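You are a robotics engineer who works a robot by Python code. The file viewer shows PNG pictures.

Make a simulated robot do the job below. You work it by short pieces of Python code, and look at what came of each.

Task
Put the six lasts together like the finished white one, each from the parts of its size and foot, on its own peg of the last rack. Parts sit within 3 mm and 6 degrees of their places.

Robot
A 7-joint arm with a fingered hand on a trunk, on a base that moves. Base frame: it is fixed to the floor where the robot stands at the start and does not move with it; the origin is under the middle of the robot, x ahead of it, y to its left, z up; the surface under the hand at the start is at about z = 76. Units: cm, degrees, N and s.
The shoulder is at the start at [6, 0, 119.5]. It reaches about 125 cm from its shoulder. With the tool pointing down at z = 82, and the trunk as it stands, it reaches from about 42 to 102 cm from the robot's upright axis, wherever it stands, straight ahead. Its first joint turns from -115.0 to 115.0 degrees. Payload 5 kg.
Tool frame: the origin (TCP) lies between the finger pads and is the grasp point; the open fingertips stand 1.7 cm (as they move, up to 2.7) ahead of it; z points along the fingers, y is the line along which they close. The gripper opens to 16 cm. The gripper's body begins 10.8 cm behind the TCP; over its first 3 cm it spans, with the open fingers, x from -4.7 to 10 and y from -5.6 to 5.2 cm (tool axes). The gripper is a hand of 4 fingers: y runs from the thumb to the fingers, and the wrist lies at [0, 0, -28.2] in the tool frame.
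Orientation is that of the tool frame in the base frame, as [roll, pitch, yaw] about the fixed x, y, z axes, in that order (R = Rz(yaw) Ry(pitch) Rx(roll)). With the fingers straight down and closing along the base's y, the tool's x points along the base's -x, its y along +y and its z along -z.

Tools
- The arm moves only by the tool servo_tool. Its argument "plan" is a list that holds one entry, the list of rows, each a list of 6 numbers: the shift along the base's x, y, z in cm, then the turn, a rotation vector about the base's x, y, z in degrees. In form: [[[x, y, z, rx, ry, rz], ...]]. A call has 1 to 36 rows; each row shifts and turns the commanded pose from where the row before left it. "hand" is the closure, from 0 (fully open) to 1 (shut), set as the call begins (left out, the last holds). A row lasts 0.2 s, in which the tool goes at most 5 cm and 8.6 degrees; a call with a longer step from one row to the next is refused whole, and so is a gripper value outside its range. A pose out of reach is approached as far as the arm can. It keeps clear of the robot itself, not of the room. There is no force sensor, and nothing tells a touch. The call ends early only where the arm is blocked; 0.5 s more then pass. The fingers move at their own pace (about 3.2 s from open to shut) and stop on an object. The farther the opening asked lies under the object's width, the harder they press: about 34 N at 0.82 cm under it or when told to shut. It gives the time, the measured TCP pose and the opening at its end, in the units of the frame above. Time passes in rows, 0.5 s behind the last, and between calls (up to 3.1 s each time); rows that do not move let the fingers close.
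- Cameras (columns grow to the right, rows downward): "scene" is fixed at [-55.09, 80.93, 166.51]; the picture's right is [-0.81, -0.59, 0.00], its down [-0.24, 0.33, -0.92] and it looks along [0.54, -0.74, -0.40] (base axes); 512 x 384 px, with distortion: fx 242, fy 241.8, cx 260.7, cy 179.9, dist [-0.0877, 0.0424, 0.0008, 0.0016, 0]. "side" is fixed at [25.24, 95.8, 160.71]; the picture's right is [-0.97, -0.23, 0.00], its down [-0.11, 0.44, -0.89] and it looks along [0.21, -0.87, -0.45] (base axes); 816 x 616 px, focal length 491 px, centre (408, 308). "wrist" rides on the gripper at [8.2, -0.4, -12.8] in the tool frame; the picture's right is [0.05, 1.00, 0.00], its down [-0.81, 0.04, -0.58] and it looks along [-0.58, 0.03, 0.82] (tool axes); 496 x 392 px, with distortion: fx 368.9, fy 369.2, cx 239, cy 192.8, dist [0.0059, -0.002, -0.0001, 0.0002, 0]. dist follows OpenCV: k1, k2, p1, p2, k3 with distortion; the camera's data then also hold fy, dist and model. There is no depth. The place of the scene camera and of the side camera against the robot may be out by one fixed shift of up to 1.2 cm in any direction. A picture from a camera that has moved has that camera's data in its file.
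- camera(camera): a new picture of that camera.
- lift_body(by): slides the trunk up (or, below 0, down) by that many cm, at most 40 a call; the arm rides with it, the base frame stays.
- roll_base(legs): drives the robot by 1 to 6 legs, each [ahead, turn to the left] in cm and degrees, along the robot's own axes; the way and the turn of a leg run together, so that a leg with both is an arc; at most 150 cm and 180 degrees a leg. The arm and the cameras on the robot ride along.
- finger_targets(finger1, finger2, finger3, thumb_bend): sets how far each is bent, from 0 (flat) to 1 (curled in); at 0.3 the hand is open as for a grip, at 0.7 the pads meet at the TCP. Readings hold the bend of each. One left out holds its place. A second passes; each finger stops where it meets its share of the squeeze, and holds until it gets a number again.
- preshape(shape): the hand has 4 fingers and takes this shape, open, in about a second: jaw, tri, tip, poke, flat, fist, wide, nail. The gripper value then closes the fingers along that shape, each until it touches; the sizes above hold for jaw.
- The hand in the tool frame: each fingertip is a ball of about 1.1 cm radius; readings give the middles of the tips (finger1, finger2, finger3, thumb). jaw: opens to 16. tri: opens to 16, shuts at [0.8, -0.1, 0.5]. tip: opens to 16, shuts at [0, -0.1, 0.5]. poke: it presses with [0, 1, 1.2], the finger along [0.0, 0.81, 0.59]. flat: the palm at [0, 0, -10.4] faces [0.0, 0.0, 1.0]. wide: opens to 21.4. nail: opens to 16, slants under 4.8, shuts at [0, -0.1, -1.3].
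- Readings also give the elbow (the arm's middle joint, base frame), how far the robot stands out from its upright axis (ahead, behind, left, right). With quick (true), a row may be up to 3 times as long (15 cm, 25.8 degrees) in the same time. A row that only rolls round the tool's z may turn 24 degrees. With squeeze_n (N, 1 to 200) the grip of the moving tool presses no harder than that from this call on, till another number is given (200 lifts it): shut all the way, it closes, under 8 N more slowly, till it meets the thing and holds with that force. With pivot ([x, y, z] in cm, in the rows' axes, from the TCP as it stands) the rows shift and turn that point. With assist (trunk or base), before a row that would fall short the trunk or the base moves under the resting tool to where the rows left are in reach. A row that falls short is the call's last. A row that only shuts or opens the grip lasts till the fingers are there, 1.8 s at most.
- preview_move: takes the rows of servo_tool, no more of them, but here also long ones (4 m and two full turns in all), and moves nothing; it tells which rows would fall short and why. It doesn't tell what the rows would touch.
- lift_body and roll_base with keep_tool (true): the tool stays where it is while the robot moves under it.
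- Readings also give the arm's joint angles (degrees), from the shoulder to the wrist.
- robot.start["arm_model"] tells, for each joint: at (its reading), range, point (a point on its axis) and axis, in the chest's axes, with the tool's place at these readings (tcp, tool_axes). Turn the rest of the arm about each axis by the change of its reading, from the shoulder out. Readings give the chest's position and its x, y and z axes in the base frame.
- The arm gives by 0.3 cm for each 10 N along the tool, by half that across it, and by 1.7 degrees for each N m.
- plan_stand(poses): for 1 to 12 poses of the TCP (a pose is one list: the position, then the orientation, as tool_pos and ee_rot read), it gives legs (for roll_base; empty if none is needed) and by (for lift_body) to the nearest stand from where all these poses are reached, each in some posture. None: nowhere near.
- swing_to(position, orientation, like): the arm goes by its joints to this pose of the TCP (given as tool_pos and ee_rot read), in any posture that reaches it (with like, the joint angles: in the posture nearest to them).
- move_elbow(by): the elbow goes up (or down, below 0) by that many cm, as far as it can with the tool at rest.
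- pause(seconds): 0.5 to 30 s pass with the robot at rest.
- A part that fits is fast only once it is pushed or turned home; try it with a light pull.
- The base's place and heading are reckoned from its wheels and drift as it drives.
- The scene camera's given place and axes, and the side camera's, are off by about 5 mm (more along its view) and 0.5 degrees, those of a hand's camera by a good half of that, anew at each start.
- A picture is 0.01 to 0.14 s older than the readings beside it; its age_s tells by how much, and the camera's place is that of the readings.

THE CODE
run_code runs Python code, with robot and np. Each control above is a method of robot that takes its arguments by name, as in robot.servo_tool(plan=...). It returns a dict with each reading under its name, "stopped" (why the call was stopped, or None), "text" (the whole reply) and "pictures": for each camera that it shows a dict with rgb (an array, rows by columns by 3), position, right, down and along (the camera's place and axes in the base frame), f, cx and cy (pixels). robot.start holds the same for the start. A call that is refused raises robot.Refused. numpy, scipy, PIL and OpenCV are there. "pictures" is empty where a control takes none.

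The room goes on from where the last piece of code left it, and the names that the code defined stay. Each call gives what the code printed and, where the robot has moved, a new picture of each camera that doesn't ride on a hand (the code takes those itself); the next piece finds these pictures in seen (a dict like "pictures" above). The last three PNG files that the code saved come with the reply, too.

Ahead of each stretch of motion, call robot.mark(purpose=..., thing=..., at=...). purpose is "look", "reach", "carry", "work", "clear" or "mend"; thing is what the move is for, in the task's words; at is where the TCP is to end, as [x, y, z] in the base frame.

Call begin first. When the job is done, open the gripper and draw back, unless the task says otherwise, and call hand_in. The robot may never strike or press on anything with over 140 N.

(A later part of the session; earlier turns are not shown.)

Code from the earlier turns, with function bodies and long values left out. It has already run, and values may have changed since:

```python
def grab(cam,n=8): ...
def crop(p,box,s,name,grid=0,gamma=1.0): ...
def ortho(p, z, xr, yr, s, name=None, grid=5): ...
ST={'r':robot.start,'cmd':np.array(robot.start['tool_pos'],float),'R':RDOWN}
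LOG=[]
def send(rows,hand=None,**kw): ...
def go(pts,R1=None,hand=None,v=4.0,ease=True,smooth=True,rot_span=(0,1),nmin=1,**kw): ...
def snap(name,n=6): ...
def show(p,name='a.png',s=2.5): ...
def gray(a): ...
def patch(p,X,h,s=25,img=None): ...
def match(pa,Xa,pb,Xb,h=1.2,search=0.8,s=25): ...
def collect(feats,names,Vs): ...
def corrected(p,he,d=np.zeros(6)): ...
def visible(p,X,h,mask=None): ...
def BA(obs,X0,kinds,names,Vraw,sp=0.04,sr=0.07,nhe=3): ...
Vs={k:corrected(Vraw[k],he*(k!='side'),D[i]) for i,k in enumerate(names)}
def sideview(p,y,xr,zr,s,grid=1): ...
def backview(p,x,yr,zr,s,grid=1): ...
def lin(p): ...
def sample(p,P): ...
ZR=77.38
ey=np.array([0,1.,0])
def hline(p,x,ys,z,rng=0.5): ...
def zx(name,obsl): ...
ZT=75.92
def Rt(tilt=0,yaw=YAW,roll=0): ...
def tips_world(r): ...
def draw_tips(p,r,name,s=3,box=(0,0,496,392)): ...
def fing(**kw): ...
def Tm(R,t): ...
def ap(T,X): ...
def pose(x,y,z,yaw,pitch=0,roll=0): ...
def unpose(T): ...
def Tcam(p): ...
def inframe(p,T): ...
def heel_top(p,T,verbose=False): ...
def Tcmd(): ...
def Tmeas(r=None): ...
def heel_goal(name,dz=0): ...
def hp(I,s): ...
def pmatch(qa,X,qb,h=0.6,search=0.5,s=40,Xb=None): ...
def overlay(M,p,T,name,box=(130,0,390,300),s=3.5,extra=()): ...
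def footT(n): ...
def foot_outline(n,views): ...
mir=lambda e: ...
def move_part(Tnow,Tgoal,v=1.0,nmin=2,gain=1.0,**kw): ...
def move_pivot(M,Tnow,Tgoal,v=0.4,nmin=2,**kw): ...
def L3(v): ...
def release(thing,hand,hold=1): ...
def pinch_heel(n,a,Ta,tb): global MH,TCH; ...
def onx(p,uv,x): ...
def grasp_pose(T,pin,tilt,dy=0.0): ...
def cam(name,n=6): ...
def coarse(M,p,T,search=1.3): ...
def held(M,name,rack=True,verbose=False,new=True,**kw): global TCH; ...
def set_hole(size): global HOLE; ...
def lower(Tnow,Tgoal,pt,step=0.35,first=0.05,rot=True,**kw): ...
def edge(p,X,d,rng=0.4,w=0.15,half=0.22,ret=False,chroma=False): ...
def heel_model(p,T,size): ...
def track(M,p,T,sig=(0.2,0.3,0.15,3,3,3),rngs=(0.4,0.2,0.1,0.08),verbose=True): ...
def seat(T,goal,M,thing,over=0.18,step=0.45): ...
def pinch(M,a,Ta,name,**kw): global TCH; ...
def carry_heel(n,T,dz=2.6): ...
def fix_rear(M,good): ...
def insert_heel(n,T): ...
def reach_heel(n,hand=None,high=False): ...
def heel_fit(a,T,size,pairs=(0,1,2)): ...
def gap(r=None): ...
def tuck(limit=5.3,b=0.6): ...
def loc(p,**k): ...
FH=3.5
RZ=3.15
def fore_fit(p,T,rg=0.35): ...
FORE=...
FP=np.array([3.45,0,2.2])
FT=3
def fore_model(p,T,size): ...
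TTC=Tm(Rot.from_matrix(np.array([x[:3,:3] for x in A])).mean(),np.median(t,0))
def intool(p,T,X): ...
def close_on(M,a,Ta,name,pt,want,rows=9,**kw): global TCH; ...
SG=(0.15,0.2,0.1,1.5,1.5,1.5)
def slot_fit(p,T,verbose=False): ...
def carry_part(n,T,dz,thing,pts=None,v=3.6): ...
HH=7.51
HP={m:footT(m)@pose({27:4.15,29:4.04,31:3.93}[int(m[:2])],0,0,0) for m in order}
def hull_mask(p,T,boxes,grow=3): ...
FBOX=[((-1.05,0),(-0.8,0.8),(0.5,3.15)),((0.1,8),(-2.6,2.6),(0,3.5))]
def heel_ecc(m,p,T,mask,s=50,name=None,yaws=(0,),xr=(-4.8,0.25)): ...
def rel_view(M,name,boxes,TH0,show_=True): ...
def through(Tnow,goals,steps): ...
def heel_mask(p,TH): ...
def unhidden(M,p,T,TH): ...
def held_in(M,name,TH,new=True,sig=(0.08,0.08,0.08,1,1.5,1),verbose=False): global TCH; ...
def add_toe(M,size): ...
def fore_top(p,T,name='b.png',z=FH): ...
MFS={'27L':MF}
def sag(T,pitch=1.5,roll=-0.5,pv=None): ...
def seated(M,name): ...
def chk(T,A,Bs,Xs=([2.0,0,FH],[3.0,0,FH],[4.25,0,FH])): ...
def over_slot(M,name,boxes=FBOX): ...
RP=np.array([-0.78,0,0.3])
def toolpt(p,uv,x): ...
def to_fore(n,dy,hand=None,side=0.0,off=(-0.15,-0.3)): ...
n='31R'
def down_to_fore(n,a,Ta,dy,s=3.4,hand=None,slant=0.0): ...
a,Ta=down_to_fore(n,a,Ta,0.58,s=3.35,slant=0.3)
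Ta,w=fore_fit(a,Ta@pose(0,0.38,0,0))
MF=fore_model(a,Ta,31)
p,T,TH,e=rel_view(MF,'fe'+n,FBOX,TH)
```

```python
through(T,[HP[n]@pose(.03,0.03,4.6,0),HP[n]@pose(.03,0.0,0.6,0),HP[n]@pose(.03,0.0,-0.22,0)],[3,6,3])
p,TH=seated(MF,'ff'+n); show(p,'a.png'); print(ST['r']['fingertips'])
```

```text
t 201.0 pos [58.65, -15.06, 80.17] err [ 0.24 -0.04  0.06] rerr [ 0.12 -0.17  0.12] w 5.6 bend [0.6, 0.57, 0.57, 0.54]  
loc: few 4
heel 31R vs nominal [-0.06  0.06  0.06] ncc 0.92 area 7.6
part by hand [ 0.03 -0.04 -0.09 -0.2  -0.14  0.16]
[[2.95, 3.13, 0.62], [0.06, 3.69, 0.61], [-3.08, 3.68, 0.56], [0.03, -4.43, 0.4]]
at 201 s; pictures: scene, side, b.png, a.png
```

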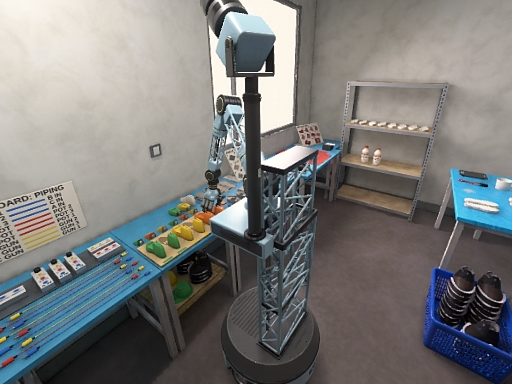

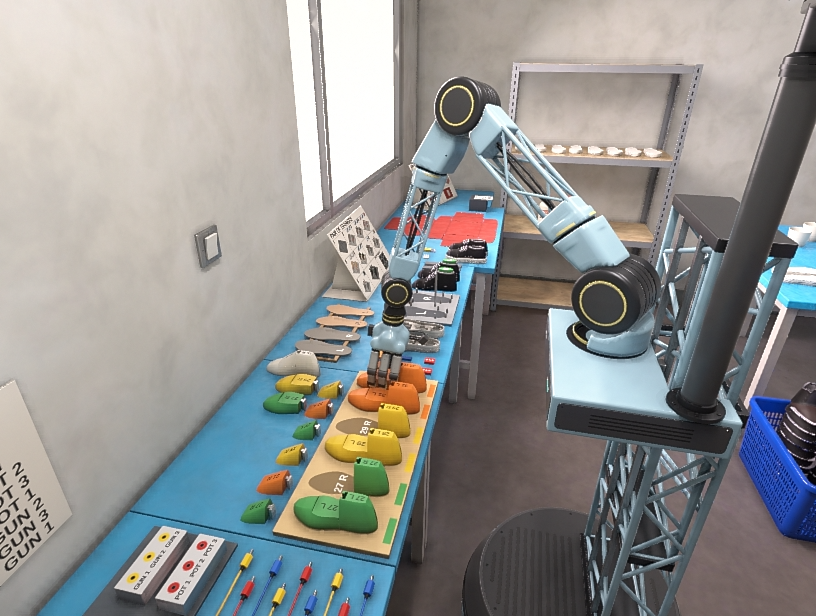

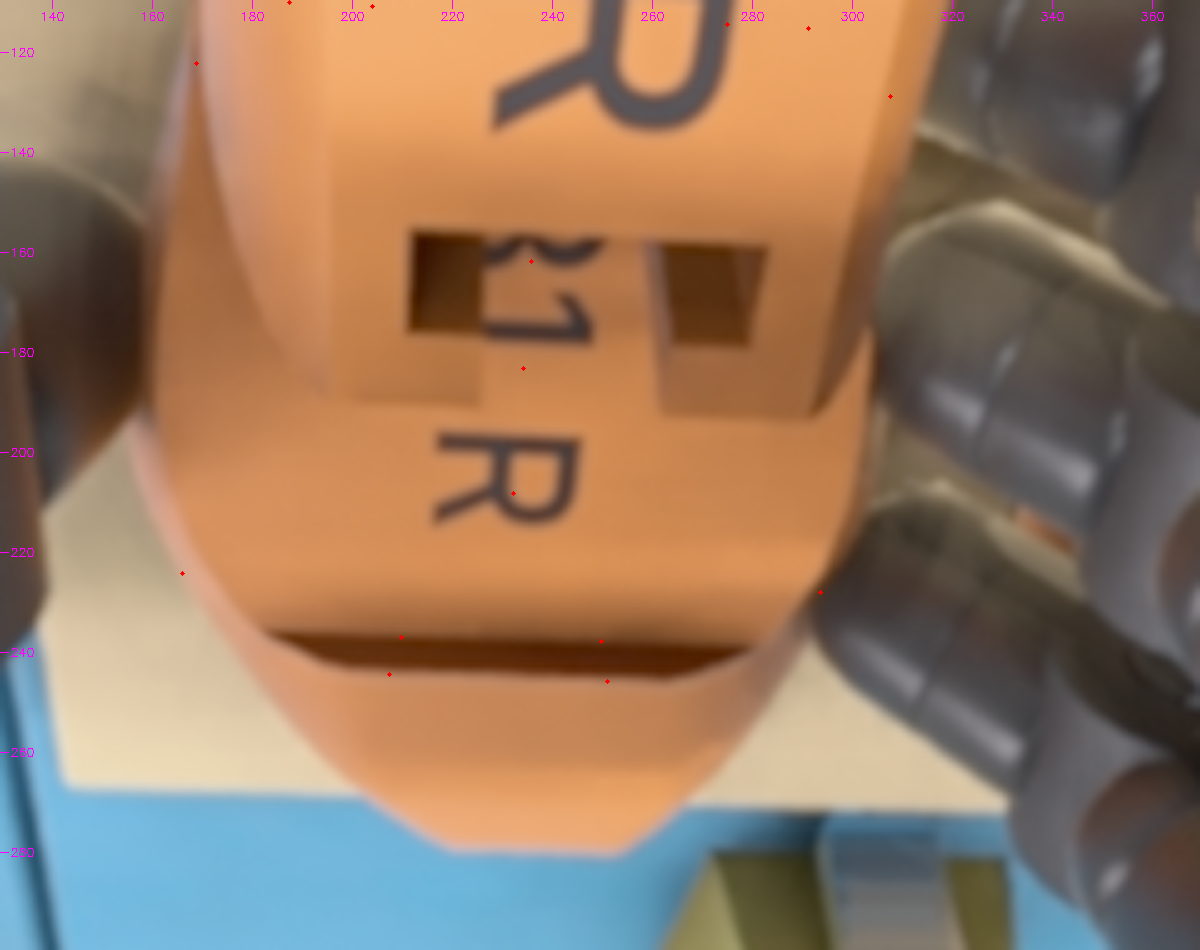

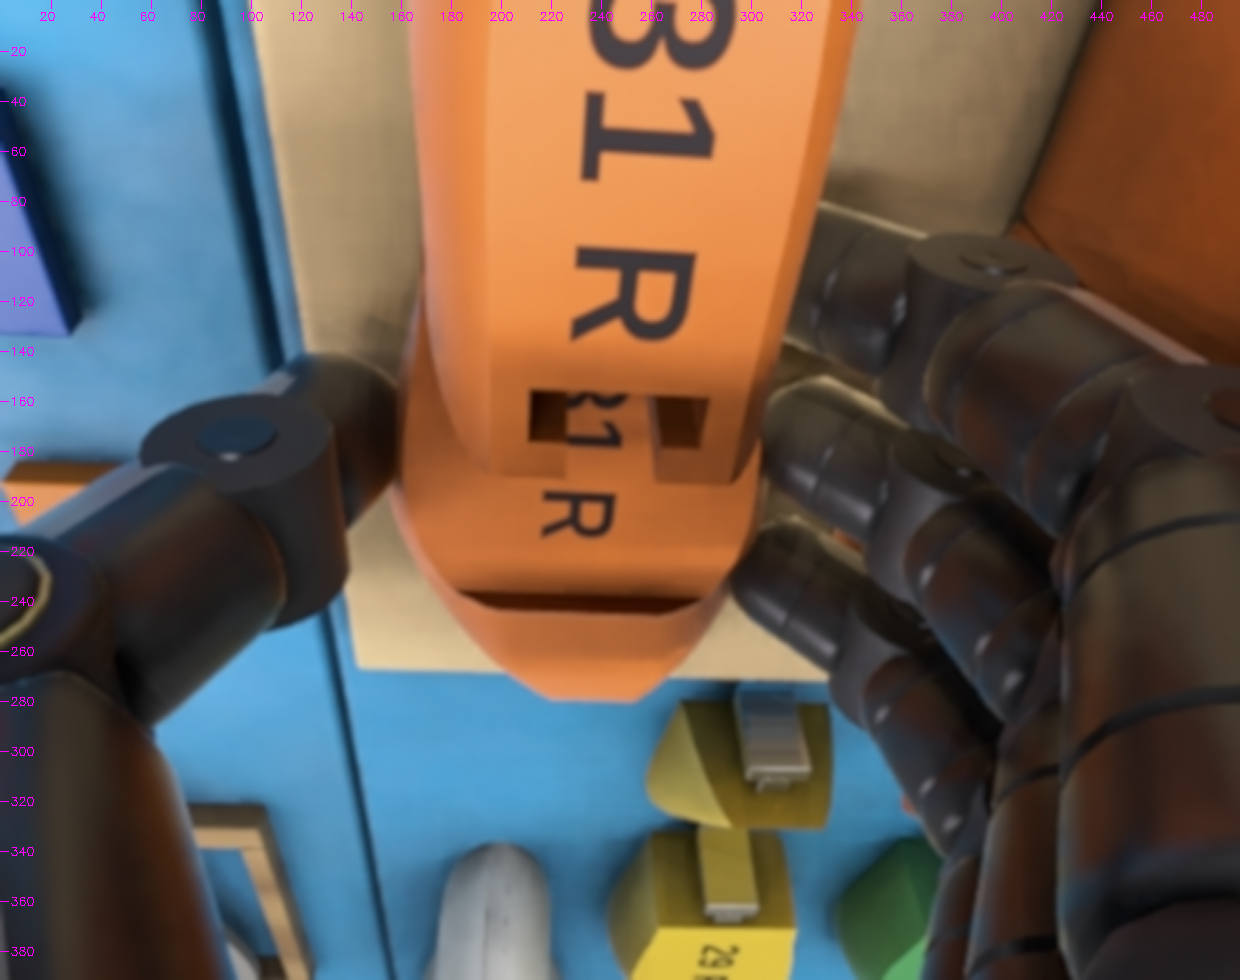

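```python
def ease_off(thing,df=0.5,dt=0.65):
    f=ST['r']['fingertips']; robot.mark(purpose='clear',thing=thing,at=L3(ST['cmd']))
    b=[0.3+(9.1-(f[i][1]+df))/20 for i in range(3)]; t=0.3+(9.3-(-f[3][1]+dt))/20; print(b,t)
    return fing(finger1=b[0],finger2=b[1],finger3=b[2],thumb_bend=t)
r=ease_off('forepart 31 R')
p,TH=seated(MF,'relF'+n); show(p,'a.png')
```

```text
[0.5734999999999999, 0.5455, 0.546] 0.511
t 202.2 pos [58.55, -14.98, 80.1] rot [178.5, 5.7, -177.7] w 7.65 bend [0.57, 0.56, 0.54, 0.5] tips [[3.04, 3.59, 0.57], [0.06, 3.9, 0.69], [-3.02, 4.21, 0.59], [-0.04, -5.13, 0.41]] 
loc 7 [-0.01 -0.19  0.06 -0.01 -0.06  0.08] rms px 0.33
heel 31R vs nominal [-0.08 -0.2  -0.25] ncc 0.92 area 7.7
part by hand [ 0.    0.01 -0.16  0.25 -0.16 -0.07]
at 202 s; pictures: scene, side, b.png, a.png
```

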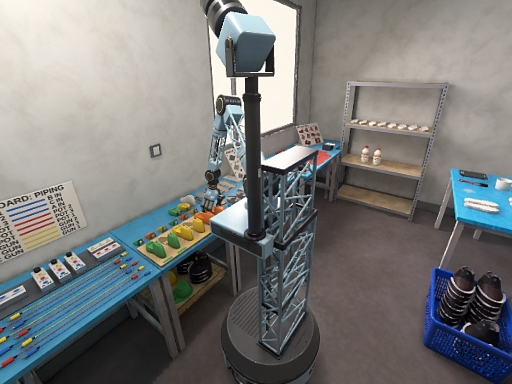

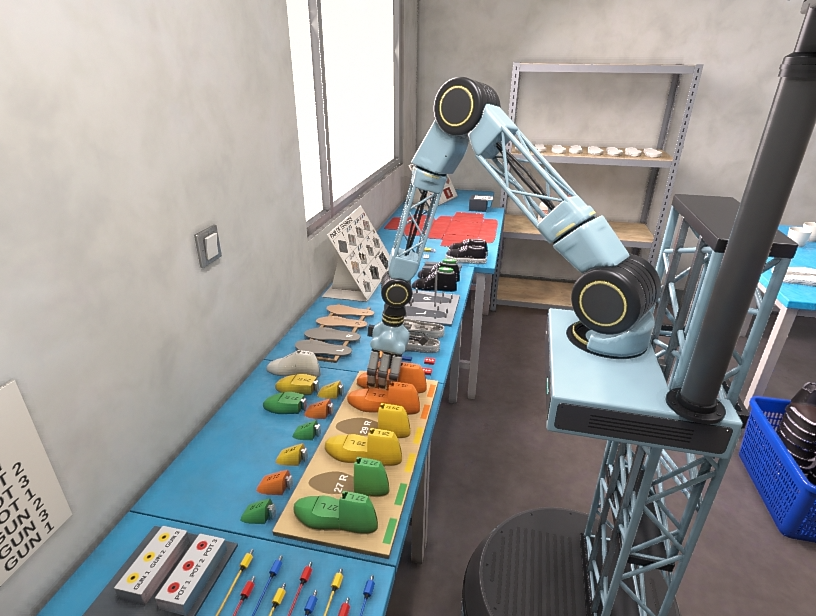

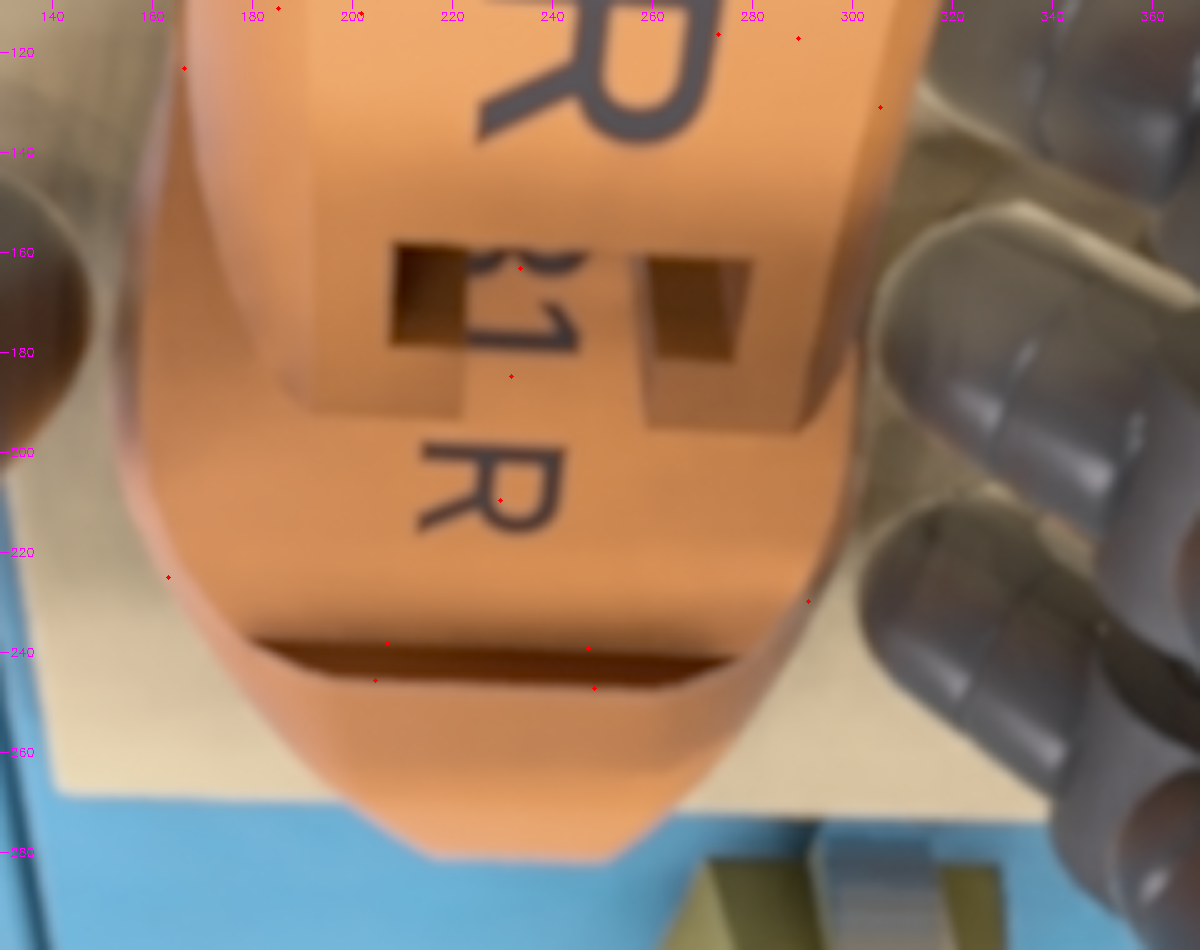

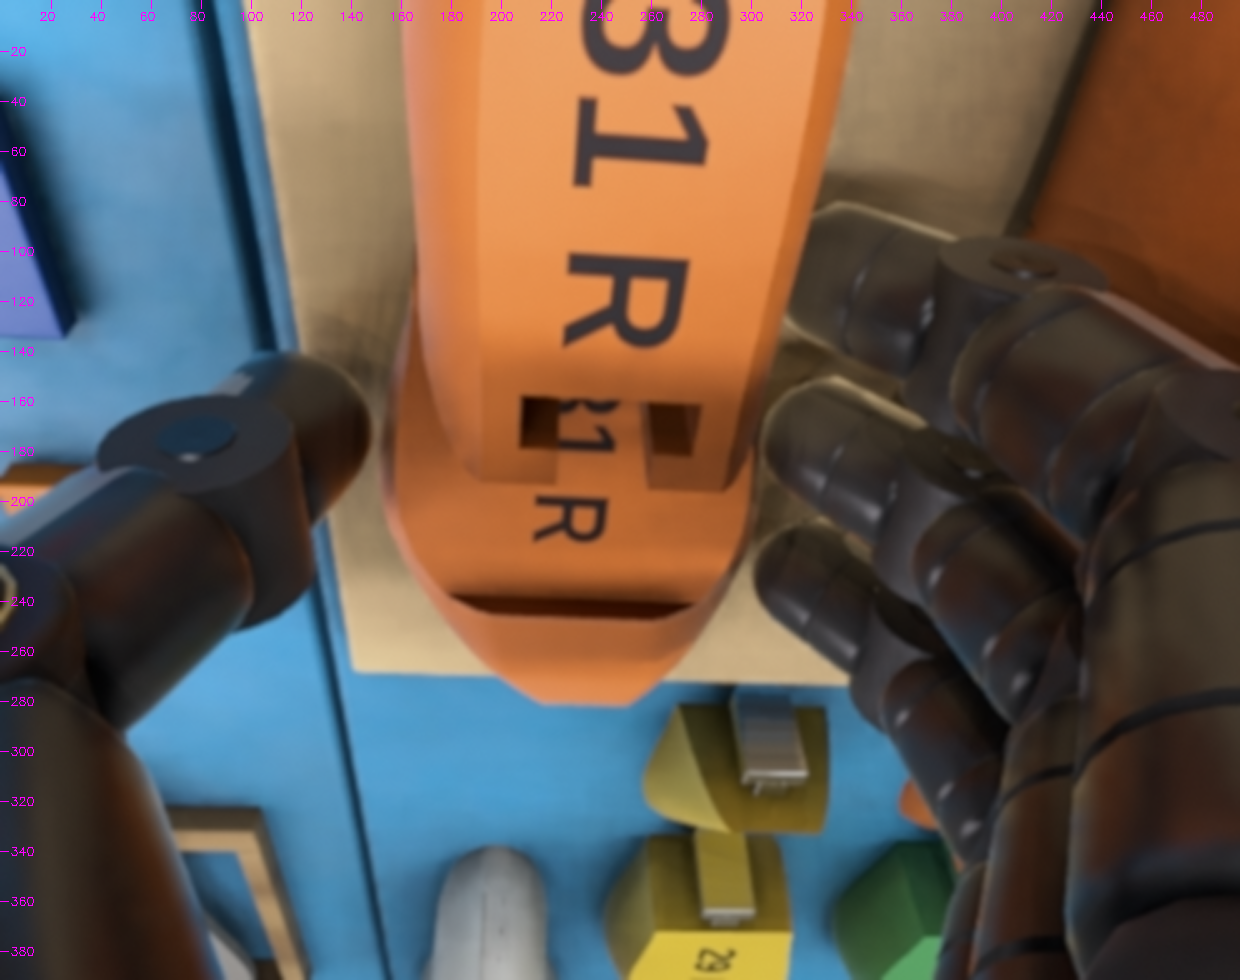

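```python
def fore_fit2(p,T):
    best=None
    for dy in (0,-0.35,0.35,-0.7,0.7):
        T1,w=fore_fit(p,T@pose(0,dy,0,0)); q=inframe(p,T1)
        sc=sum(edge(q,[-0.77,s*0.81,RZ],ey,0.03,0.1,0.13,ret=True)[1] for s in(-1,1))*(abs(w-1.61)<0.06)
        if best is None or sc>best[0]+1e-4: best=(sc,T1,w)
    return best[1:]
def to_fore(n,dy,hand=None,side=0.0,off=(-0.15,-0.3)):
    T0=pose(FORE[n][0]+0.0,FORE[n][1]+off[1],ZT,1.7); g,R=grasp_pose(T0,FP,FT,dy); c=ST['cmd'].copy(); pre=g+[off[0],0,3.4]
    robot.mark(purpose='reach',thing='forepart '+n[:2]+' '+n[2],at=L3(g))
    u=(pre-c)*[1,1,0]; u/=np.linalg.norm(u)
    r=go([c+[0.05,side,0.8],c+[0.3,side,4.2],np.r_[c[0]+3.5,c[1]+3*u[1],86.5],np.r_[(pre-4*u)[:2],85.5],pre+[0,0,1.0],pre],R,hand=hand,v=4.0,rot_span=(0.2,0.85))
    a=cam('pre'+n); Ta,w=fore_fit2(a,T0); print(unpose(Ta),w,r['fingertips']); fore_top(a,Ta,'c.png'); print('in tool',intool(a,Ta,FP)); return a,Ta
n='27R'
a,Ta=to_fore(n,0.45,side=-0.12); show(a,'a.png')
```

```text
t 205.0 pos [82.11, -0.06, 82.02] err [ 0.18  0.15 -0.1 ] rerr [0.2  0.01 0.31] w 7.67 bend [0.57, 0.54, 0.54, 0.51]  
[78.64 -0.64 75.92  1.3   0.    0.  ] 1.6182996637622558 [[3.04, 3.59, 0.57], [0.0, 4.31, 0.6], [-3.02, 4.21, 0.59], [-0.04, -5.13, 0.41]]
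in tool [ 0.11 -0.4   3.88]
at 205 s; pictures: scene, side, c.png, a.png
```

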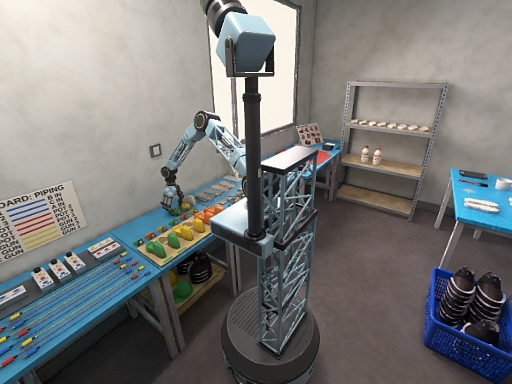

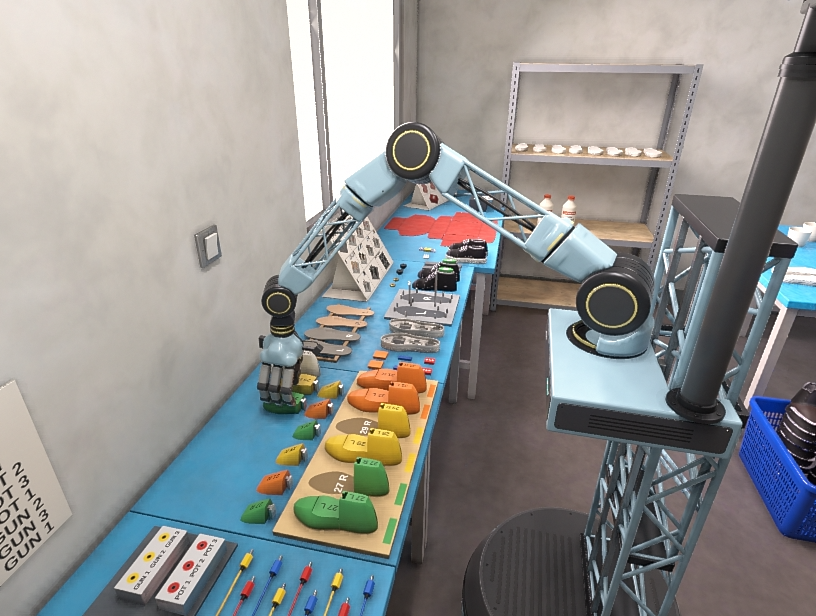

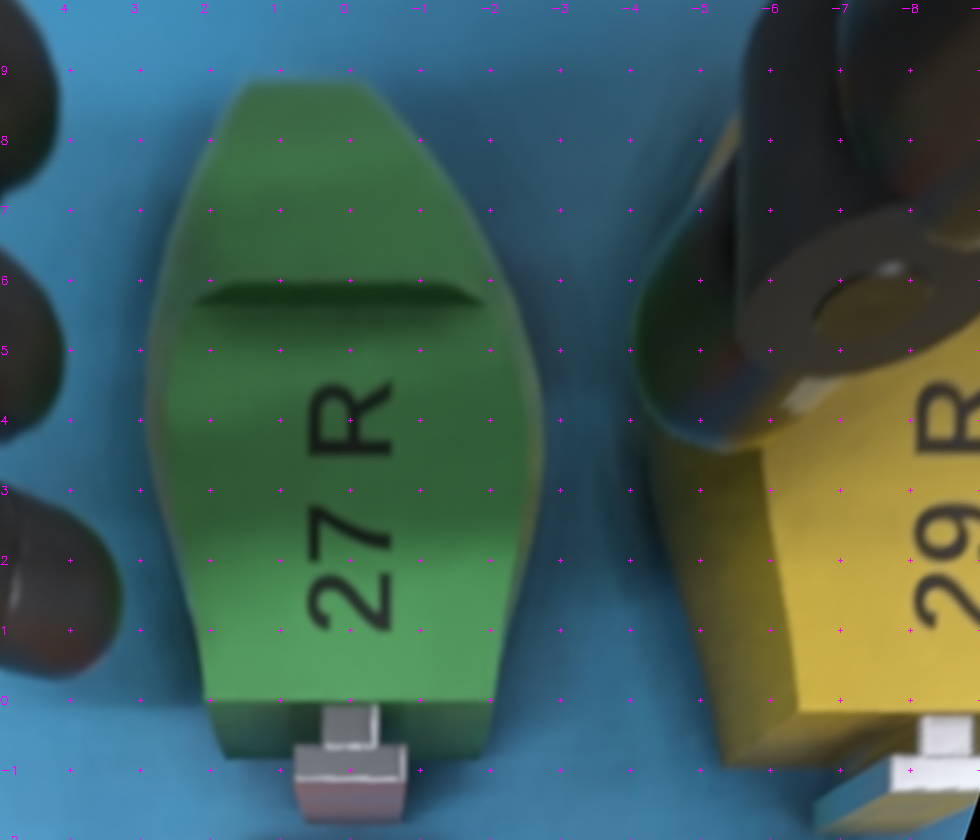

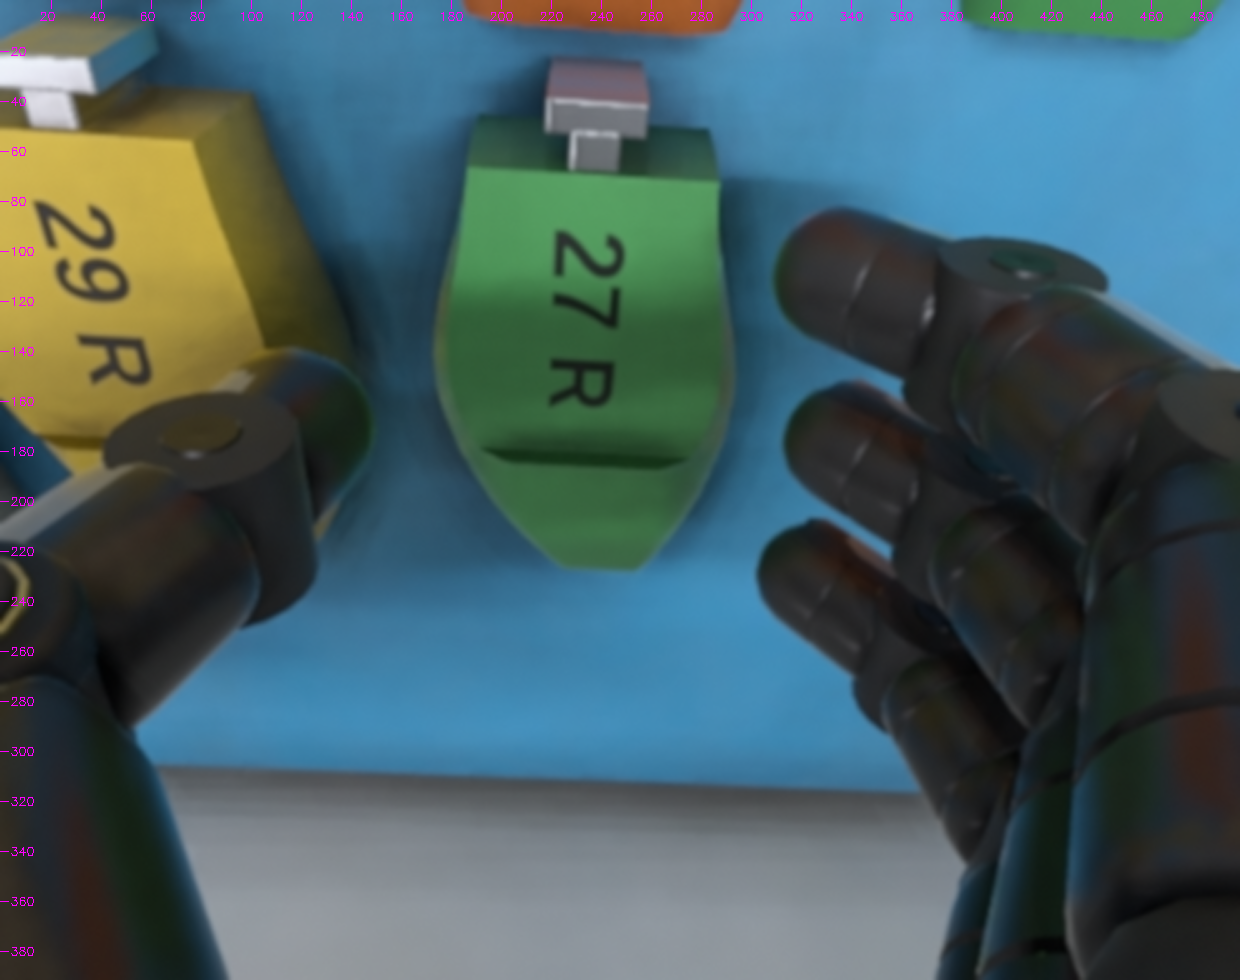

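```python
def down_to_fore(n,a,Ta,dy,s=3.4,hand=None,slant=0.0):
    Tt=Tcam(a)@np.linalg.inv(TTC)   # the tool, as the picture has it
    g,R=grasp_pose(Ta,np.array([s,0,2.2]),FT,dy); d=g-Tt[:3,3]; d[2]=g[2]-ST['cmd'][2]
    d[:2]+=0.4*(np.array(ST['r']['tool_pos'])-ST['cmd']-[0.13,0.03,0])[:2]; print(d)
    rv=(R*ST['R'].inv()).as_rotvec(degrees=True); h=d[2]+0.3
    r=send([[d[0],d[1],-0.3,*rv]]+[[0,slant*k,h*f,0,0,0] for f,k in ((0.15,0),(0.25,0),(0.25,0.2),(0.22,0.5),(0.13,0.3))],hand=hand); print(r['fingertips'])
    a=cam('fa'+n); T,w=fore_fit2(a,Ta@pose(0,slant*0.5,0,0)); print(unpose(T),w,'in tool',intool(a,T,FP))
    return a,T
a,Ta=down_to_fore(n,a,Ta,0.36,s=3.4,hand=0.6,slant=0.1)
MF=fore_model(a,Ta,27); add_toe(MF,27); MFS[n]=MF
overlay(MF,a,Ta,'a.png',box=(0,0,496,392),s=2.5);
```

```text
[ 0.04  0.02 -3.4 ]
t 206.6 pos [82.02, -0.05, 78.6] err [ 0.05  0.04 -0.12] rerr [ 0.1  -0.1   0.11] w 6.37 bend [0.54, 0.54, 0.54, 0.54]  
[[3.02, 4.24, 0.66], [0.04, 4.16, 0.6], [-3.02, 4.21, 0.59], [0.0, -4.5, 0.42]]
[78.52 -0.59 75.92  1.28  0.    0.  ] 1.6185521727258525 in tool [-0.01 -0.45  0.45]
at 207 s; pictures: scene, side, a.png
```

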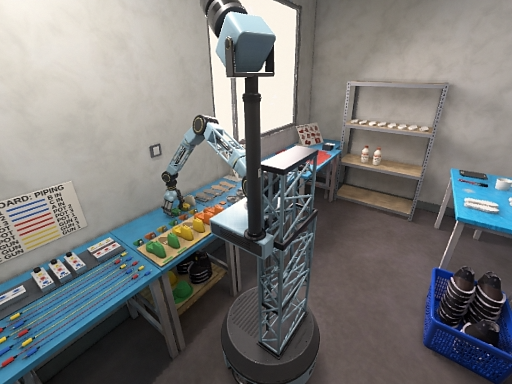

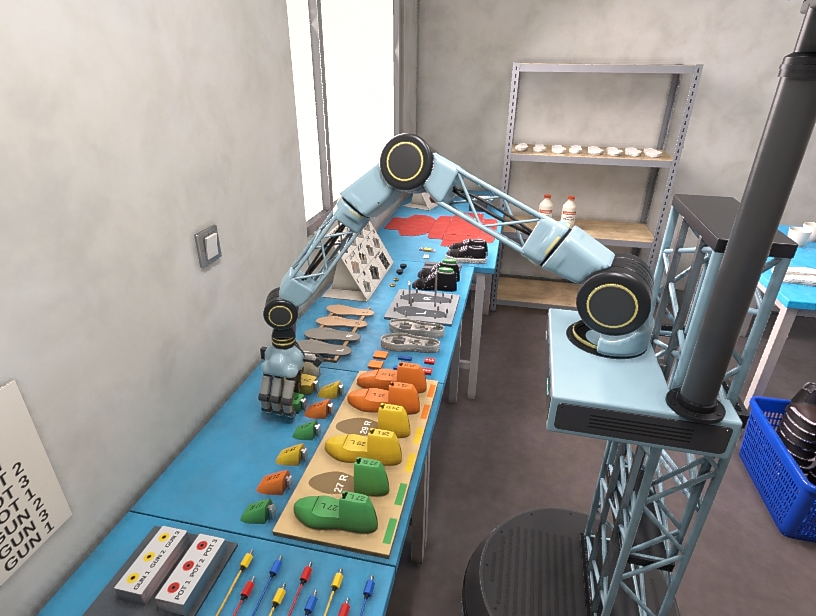

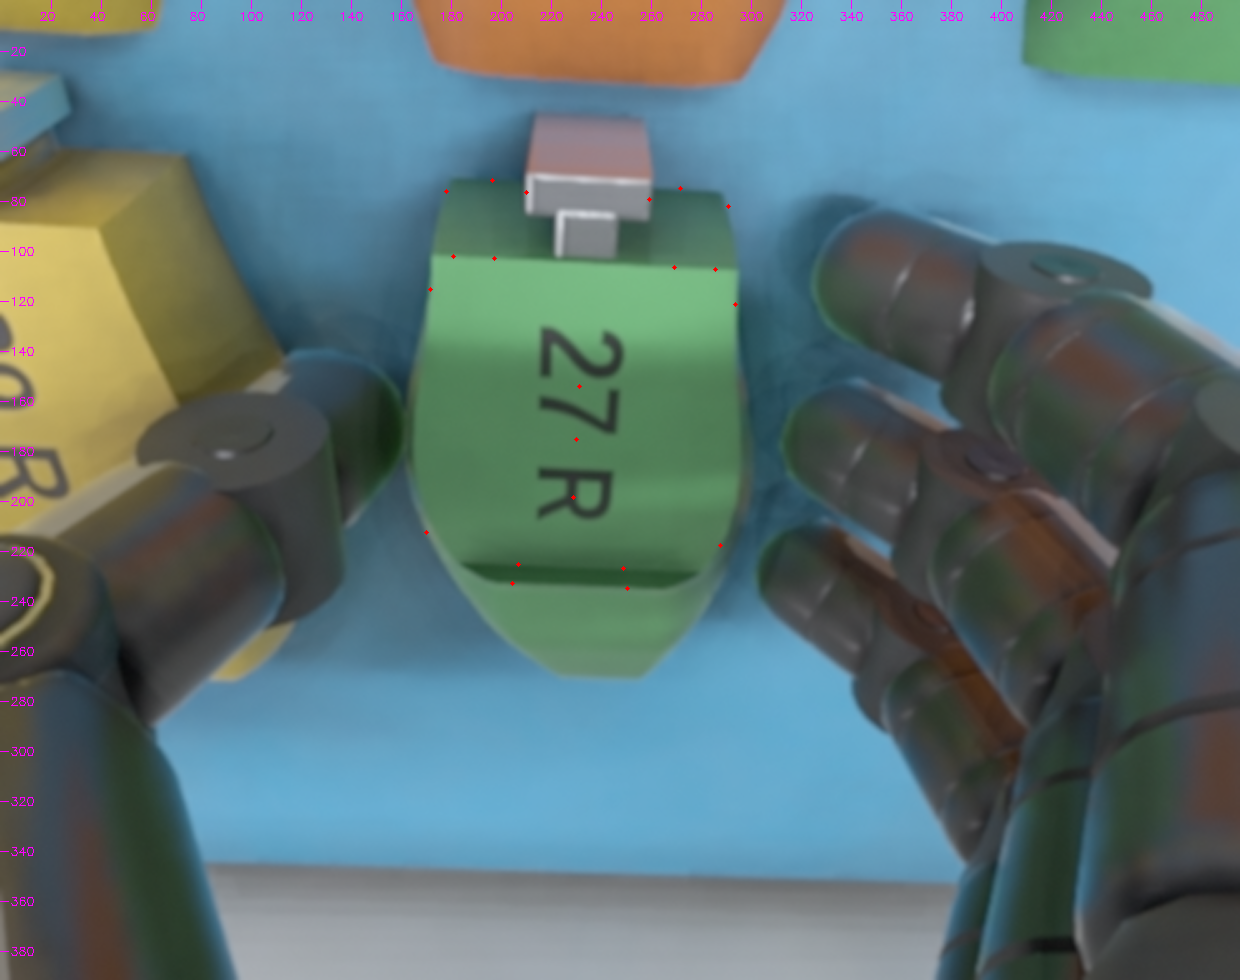

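```python
pt=intool(a,Ta,[0,0,2.0]); print(pt)
p,T=close_on(MF,a,Ta,'fb'+n,[0,0,2.0],[pt[0],pt[1],0]); print(MF['fit'])
overlay(MF,p,T,'a.png')
e=unpose(T)
assert MF['fit'][0]==3 and MF['fit'][1]<0.8 and abs(e[4])<2 and abs(e[5])<2 and 4.6<ST['r']['grip_width']<5.3
carry_part(n,sag(T,1.0,-0.2),HH+0.55,'forepart 27 R')
p,T,TH=over_slot(MF,'fc'+n)
```

```text
[ 3.45 -0.44  0.47]
centre [0. 0. 0.]
t 209.2 pos [82.01, -0.03, 78.61] err [ 0.04  0.06 -0.11] rerr [0.2  0.   0.21] w 5.1 bend [0.61, 0.58, 0.58, 0.56]  
[[3.07, 2.86, 0.57], [0.01, 3.57, 0.58], [-2.96, 3.42, 0.56], [-0.01, -4.04, 0.47]]
part [78.65 -0.42 76.03  0.59  0.1  -0.83] in-hand change [0.05 0.1  0.04] [-0.65  0.24 -0.97]
(3, 0.4009061711936833)
t 212.7 pos [58.5, 23.05, 88.04] err [ 0.32  0.09 -0.1 ] rerr [-0.02 -0.09 -0.02] w 2.41 bend [0.67, 0.64, 0.64, 0.64]  
[[2.93, 1.72, 0.69], [-0.02, 2.32, 0.56], [-2.96, 2.31, 0.62], [-0.06, -2.2, 0.19]]
loc 10 [-0.01  0.07 -0.01  0.05  0.01  0.04] rms px 0.07
coarse failed (array([230.24, 199.12]), np.float32(0.22277328))
part [54.92 22.71 85.8   2.04 -4.42 -0.45] in-hand change [-0.24  0.2   0.68] [ 0.93 -3.44 -0.37]
coarse failed None
part [54.82 22.65 86.15 -0.39 -1.02 -1.29] in-hand change [ 0.04 -0.17  0.15] [-2.41  3.41 -1.03]
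(0, 3.7864346210500313)
heel 27R vs nominal [0.1  0.03 1.04] ncc 0.96 area 2.8
rel [-0.16 -0.01  8.77 -2.6  -1.02 -1.29]
at 213 s; pictures: scene, side, a.png, b.png
```

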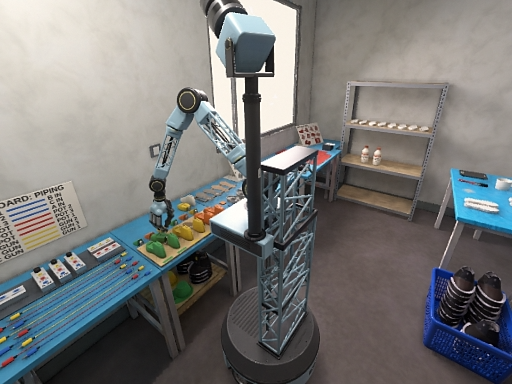

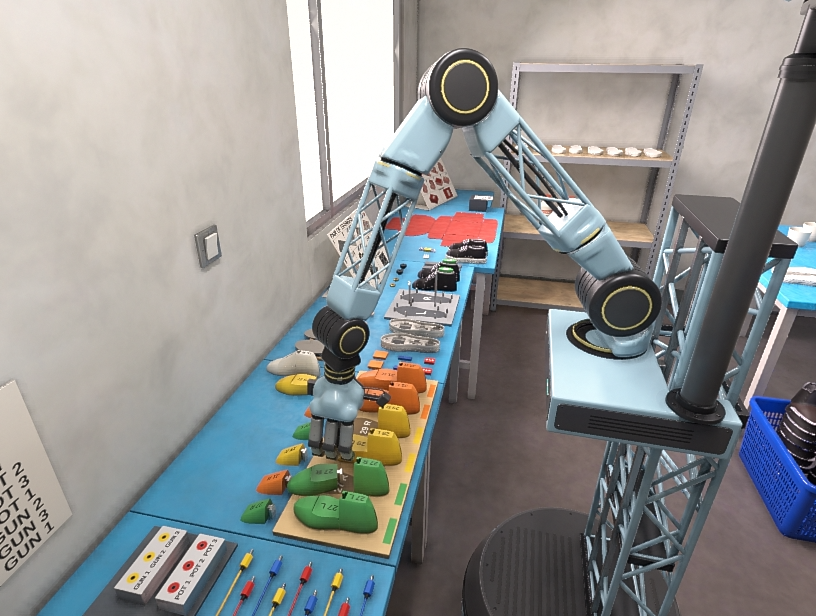

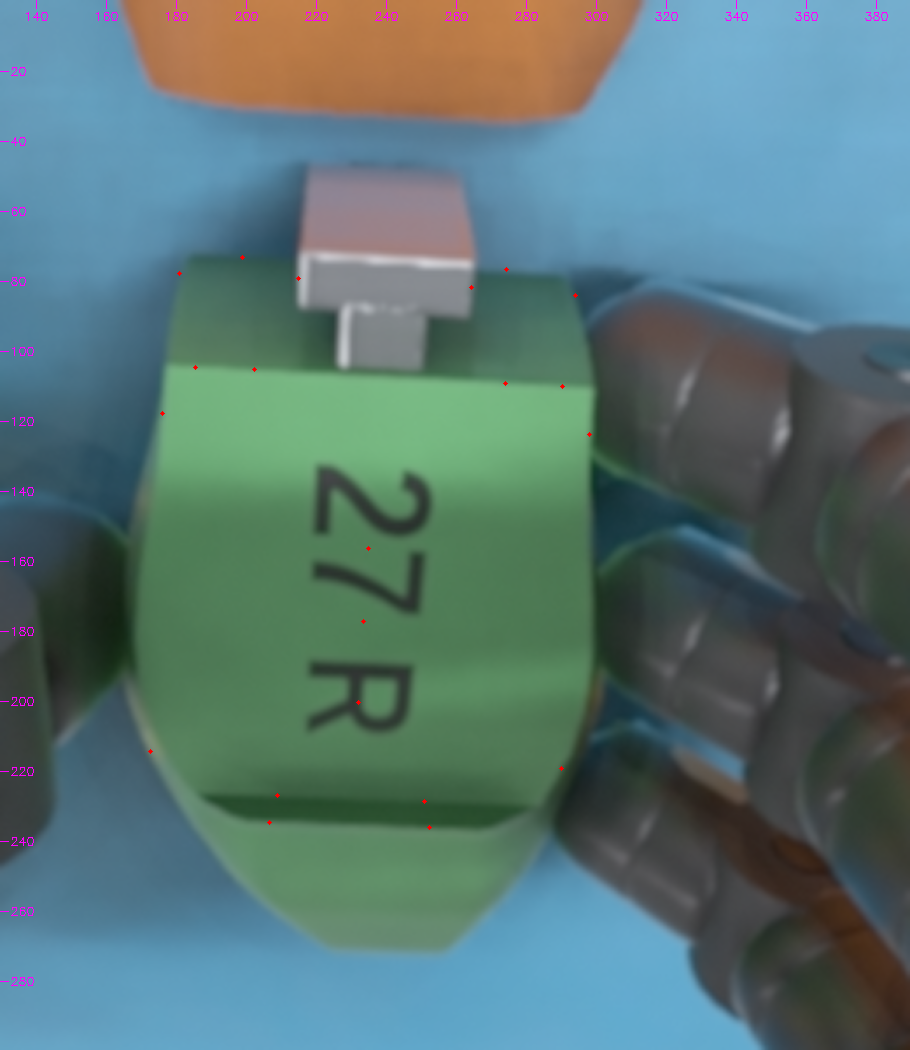

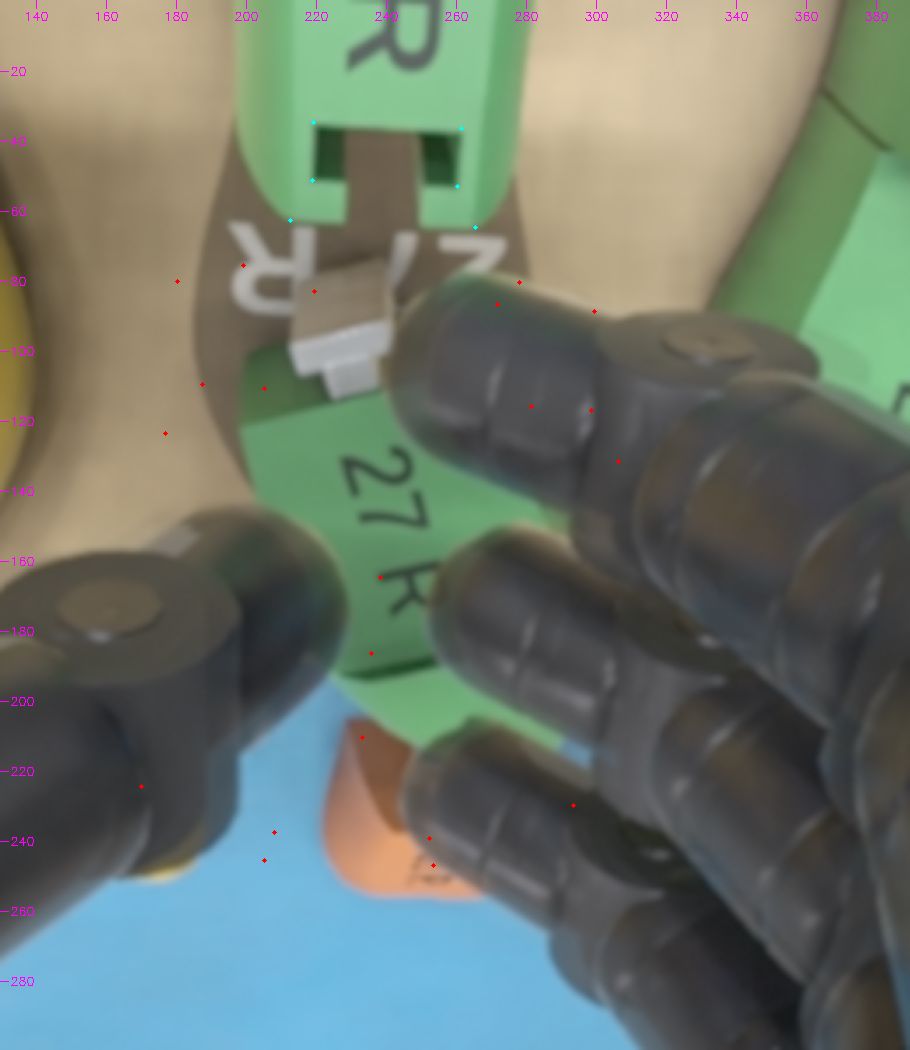

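```python
p=loc(cam('drop27R')); Vs['drop27R']=p; show(p,'a.png')
ortho(p,ZR+FH,(52,76),(10,36),40,'b.png',grid=2)
s=grab('side',8); crop(s,(230,380,450,560),5,'c.png',20)
for l in LOG[-3:]: print({k:l[2][k] for k in ('t','grip_width','bend','fingertips')})
r=robot.camera(camera='wrist'); print(r['text'][:900])
```

```text
loc 10 [-0.01  0.07 -0.01  0.05  0.01  0.04] rms px 0.07
{'t': 206.6, 'grip_width': 6.37, 'bend': [0.54, 0.54, 0.54, 0.54], 'fingertips': [[3.02, 4.24, 0.66], [0.04, 4.16, 0.6], [-3.02, 4.21, 0.59], [0.0, -4.5, 0.42]]}
{'t': 209.2, 'grip_width': 5.1, 'bend': [0.61, 0.58, 0.58, 0.56], 'fingertips': [[3.07, 2.86, 0.57], [0.01, 3.57, 0.58], [-2.96, 3.42, 0.56], [-0.01, -4.04, 0.47]]}
{'t': 212.7, 'grip_width': 2.41, 'bend': [0.67, 0.64, 0.64, 0.64], 'fingertips': [[2.93, 1.72, 0.69], [-0.02, 2.32, 0.56], [-2.96, 2.31, 0.62], [-0.06, -2.2, 0.19]]}
taken
at 213 s; pictures: a.png, b.png, c.png
```

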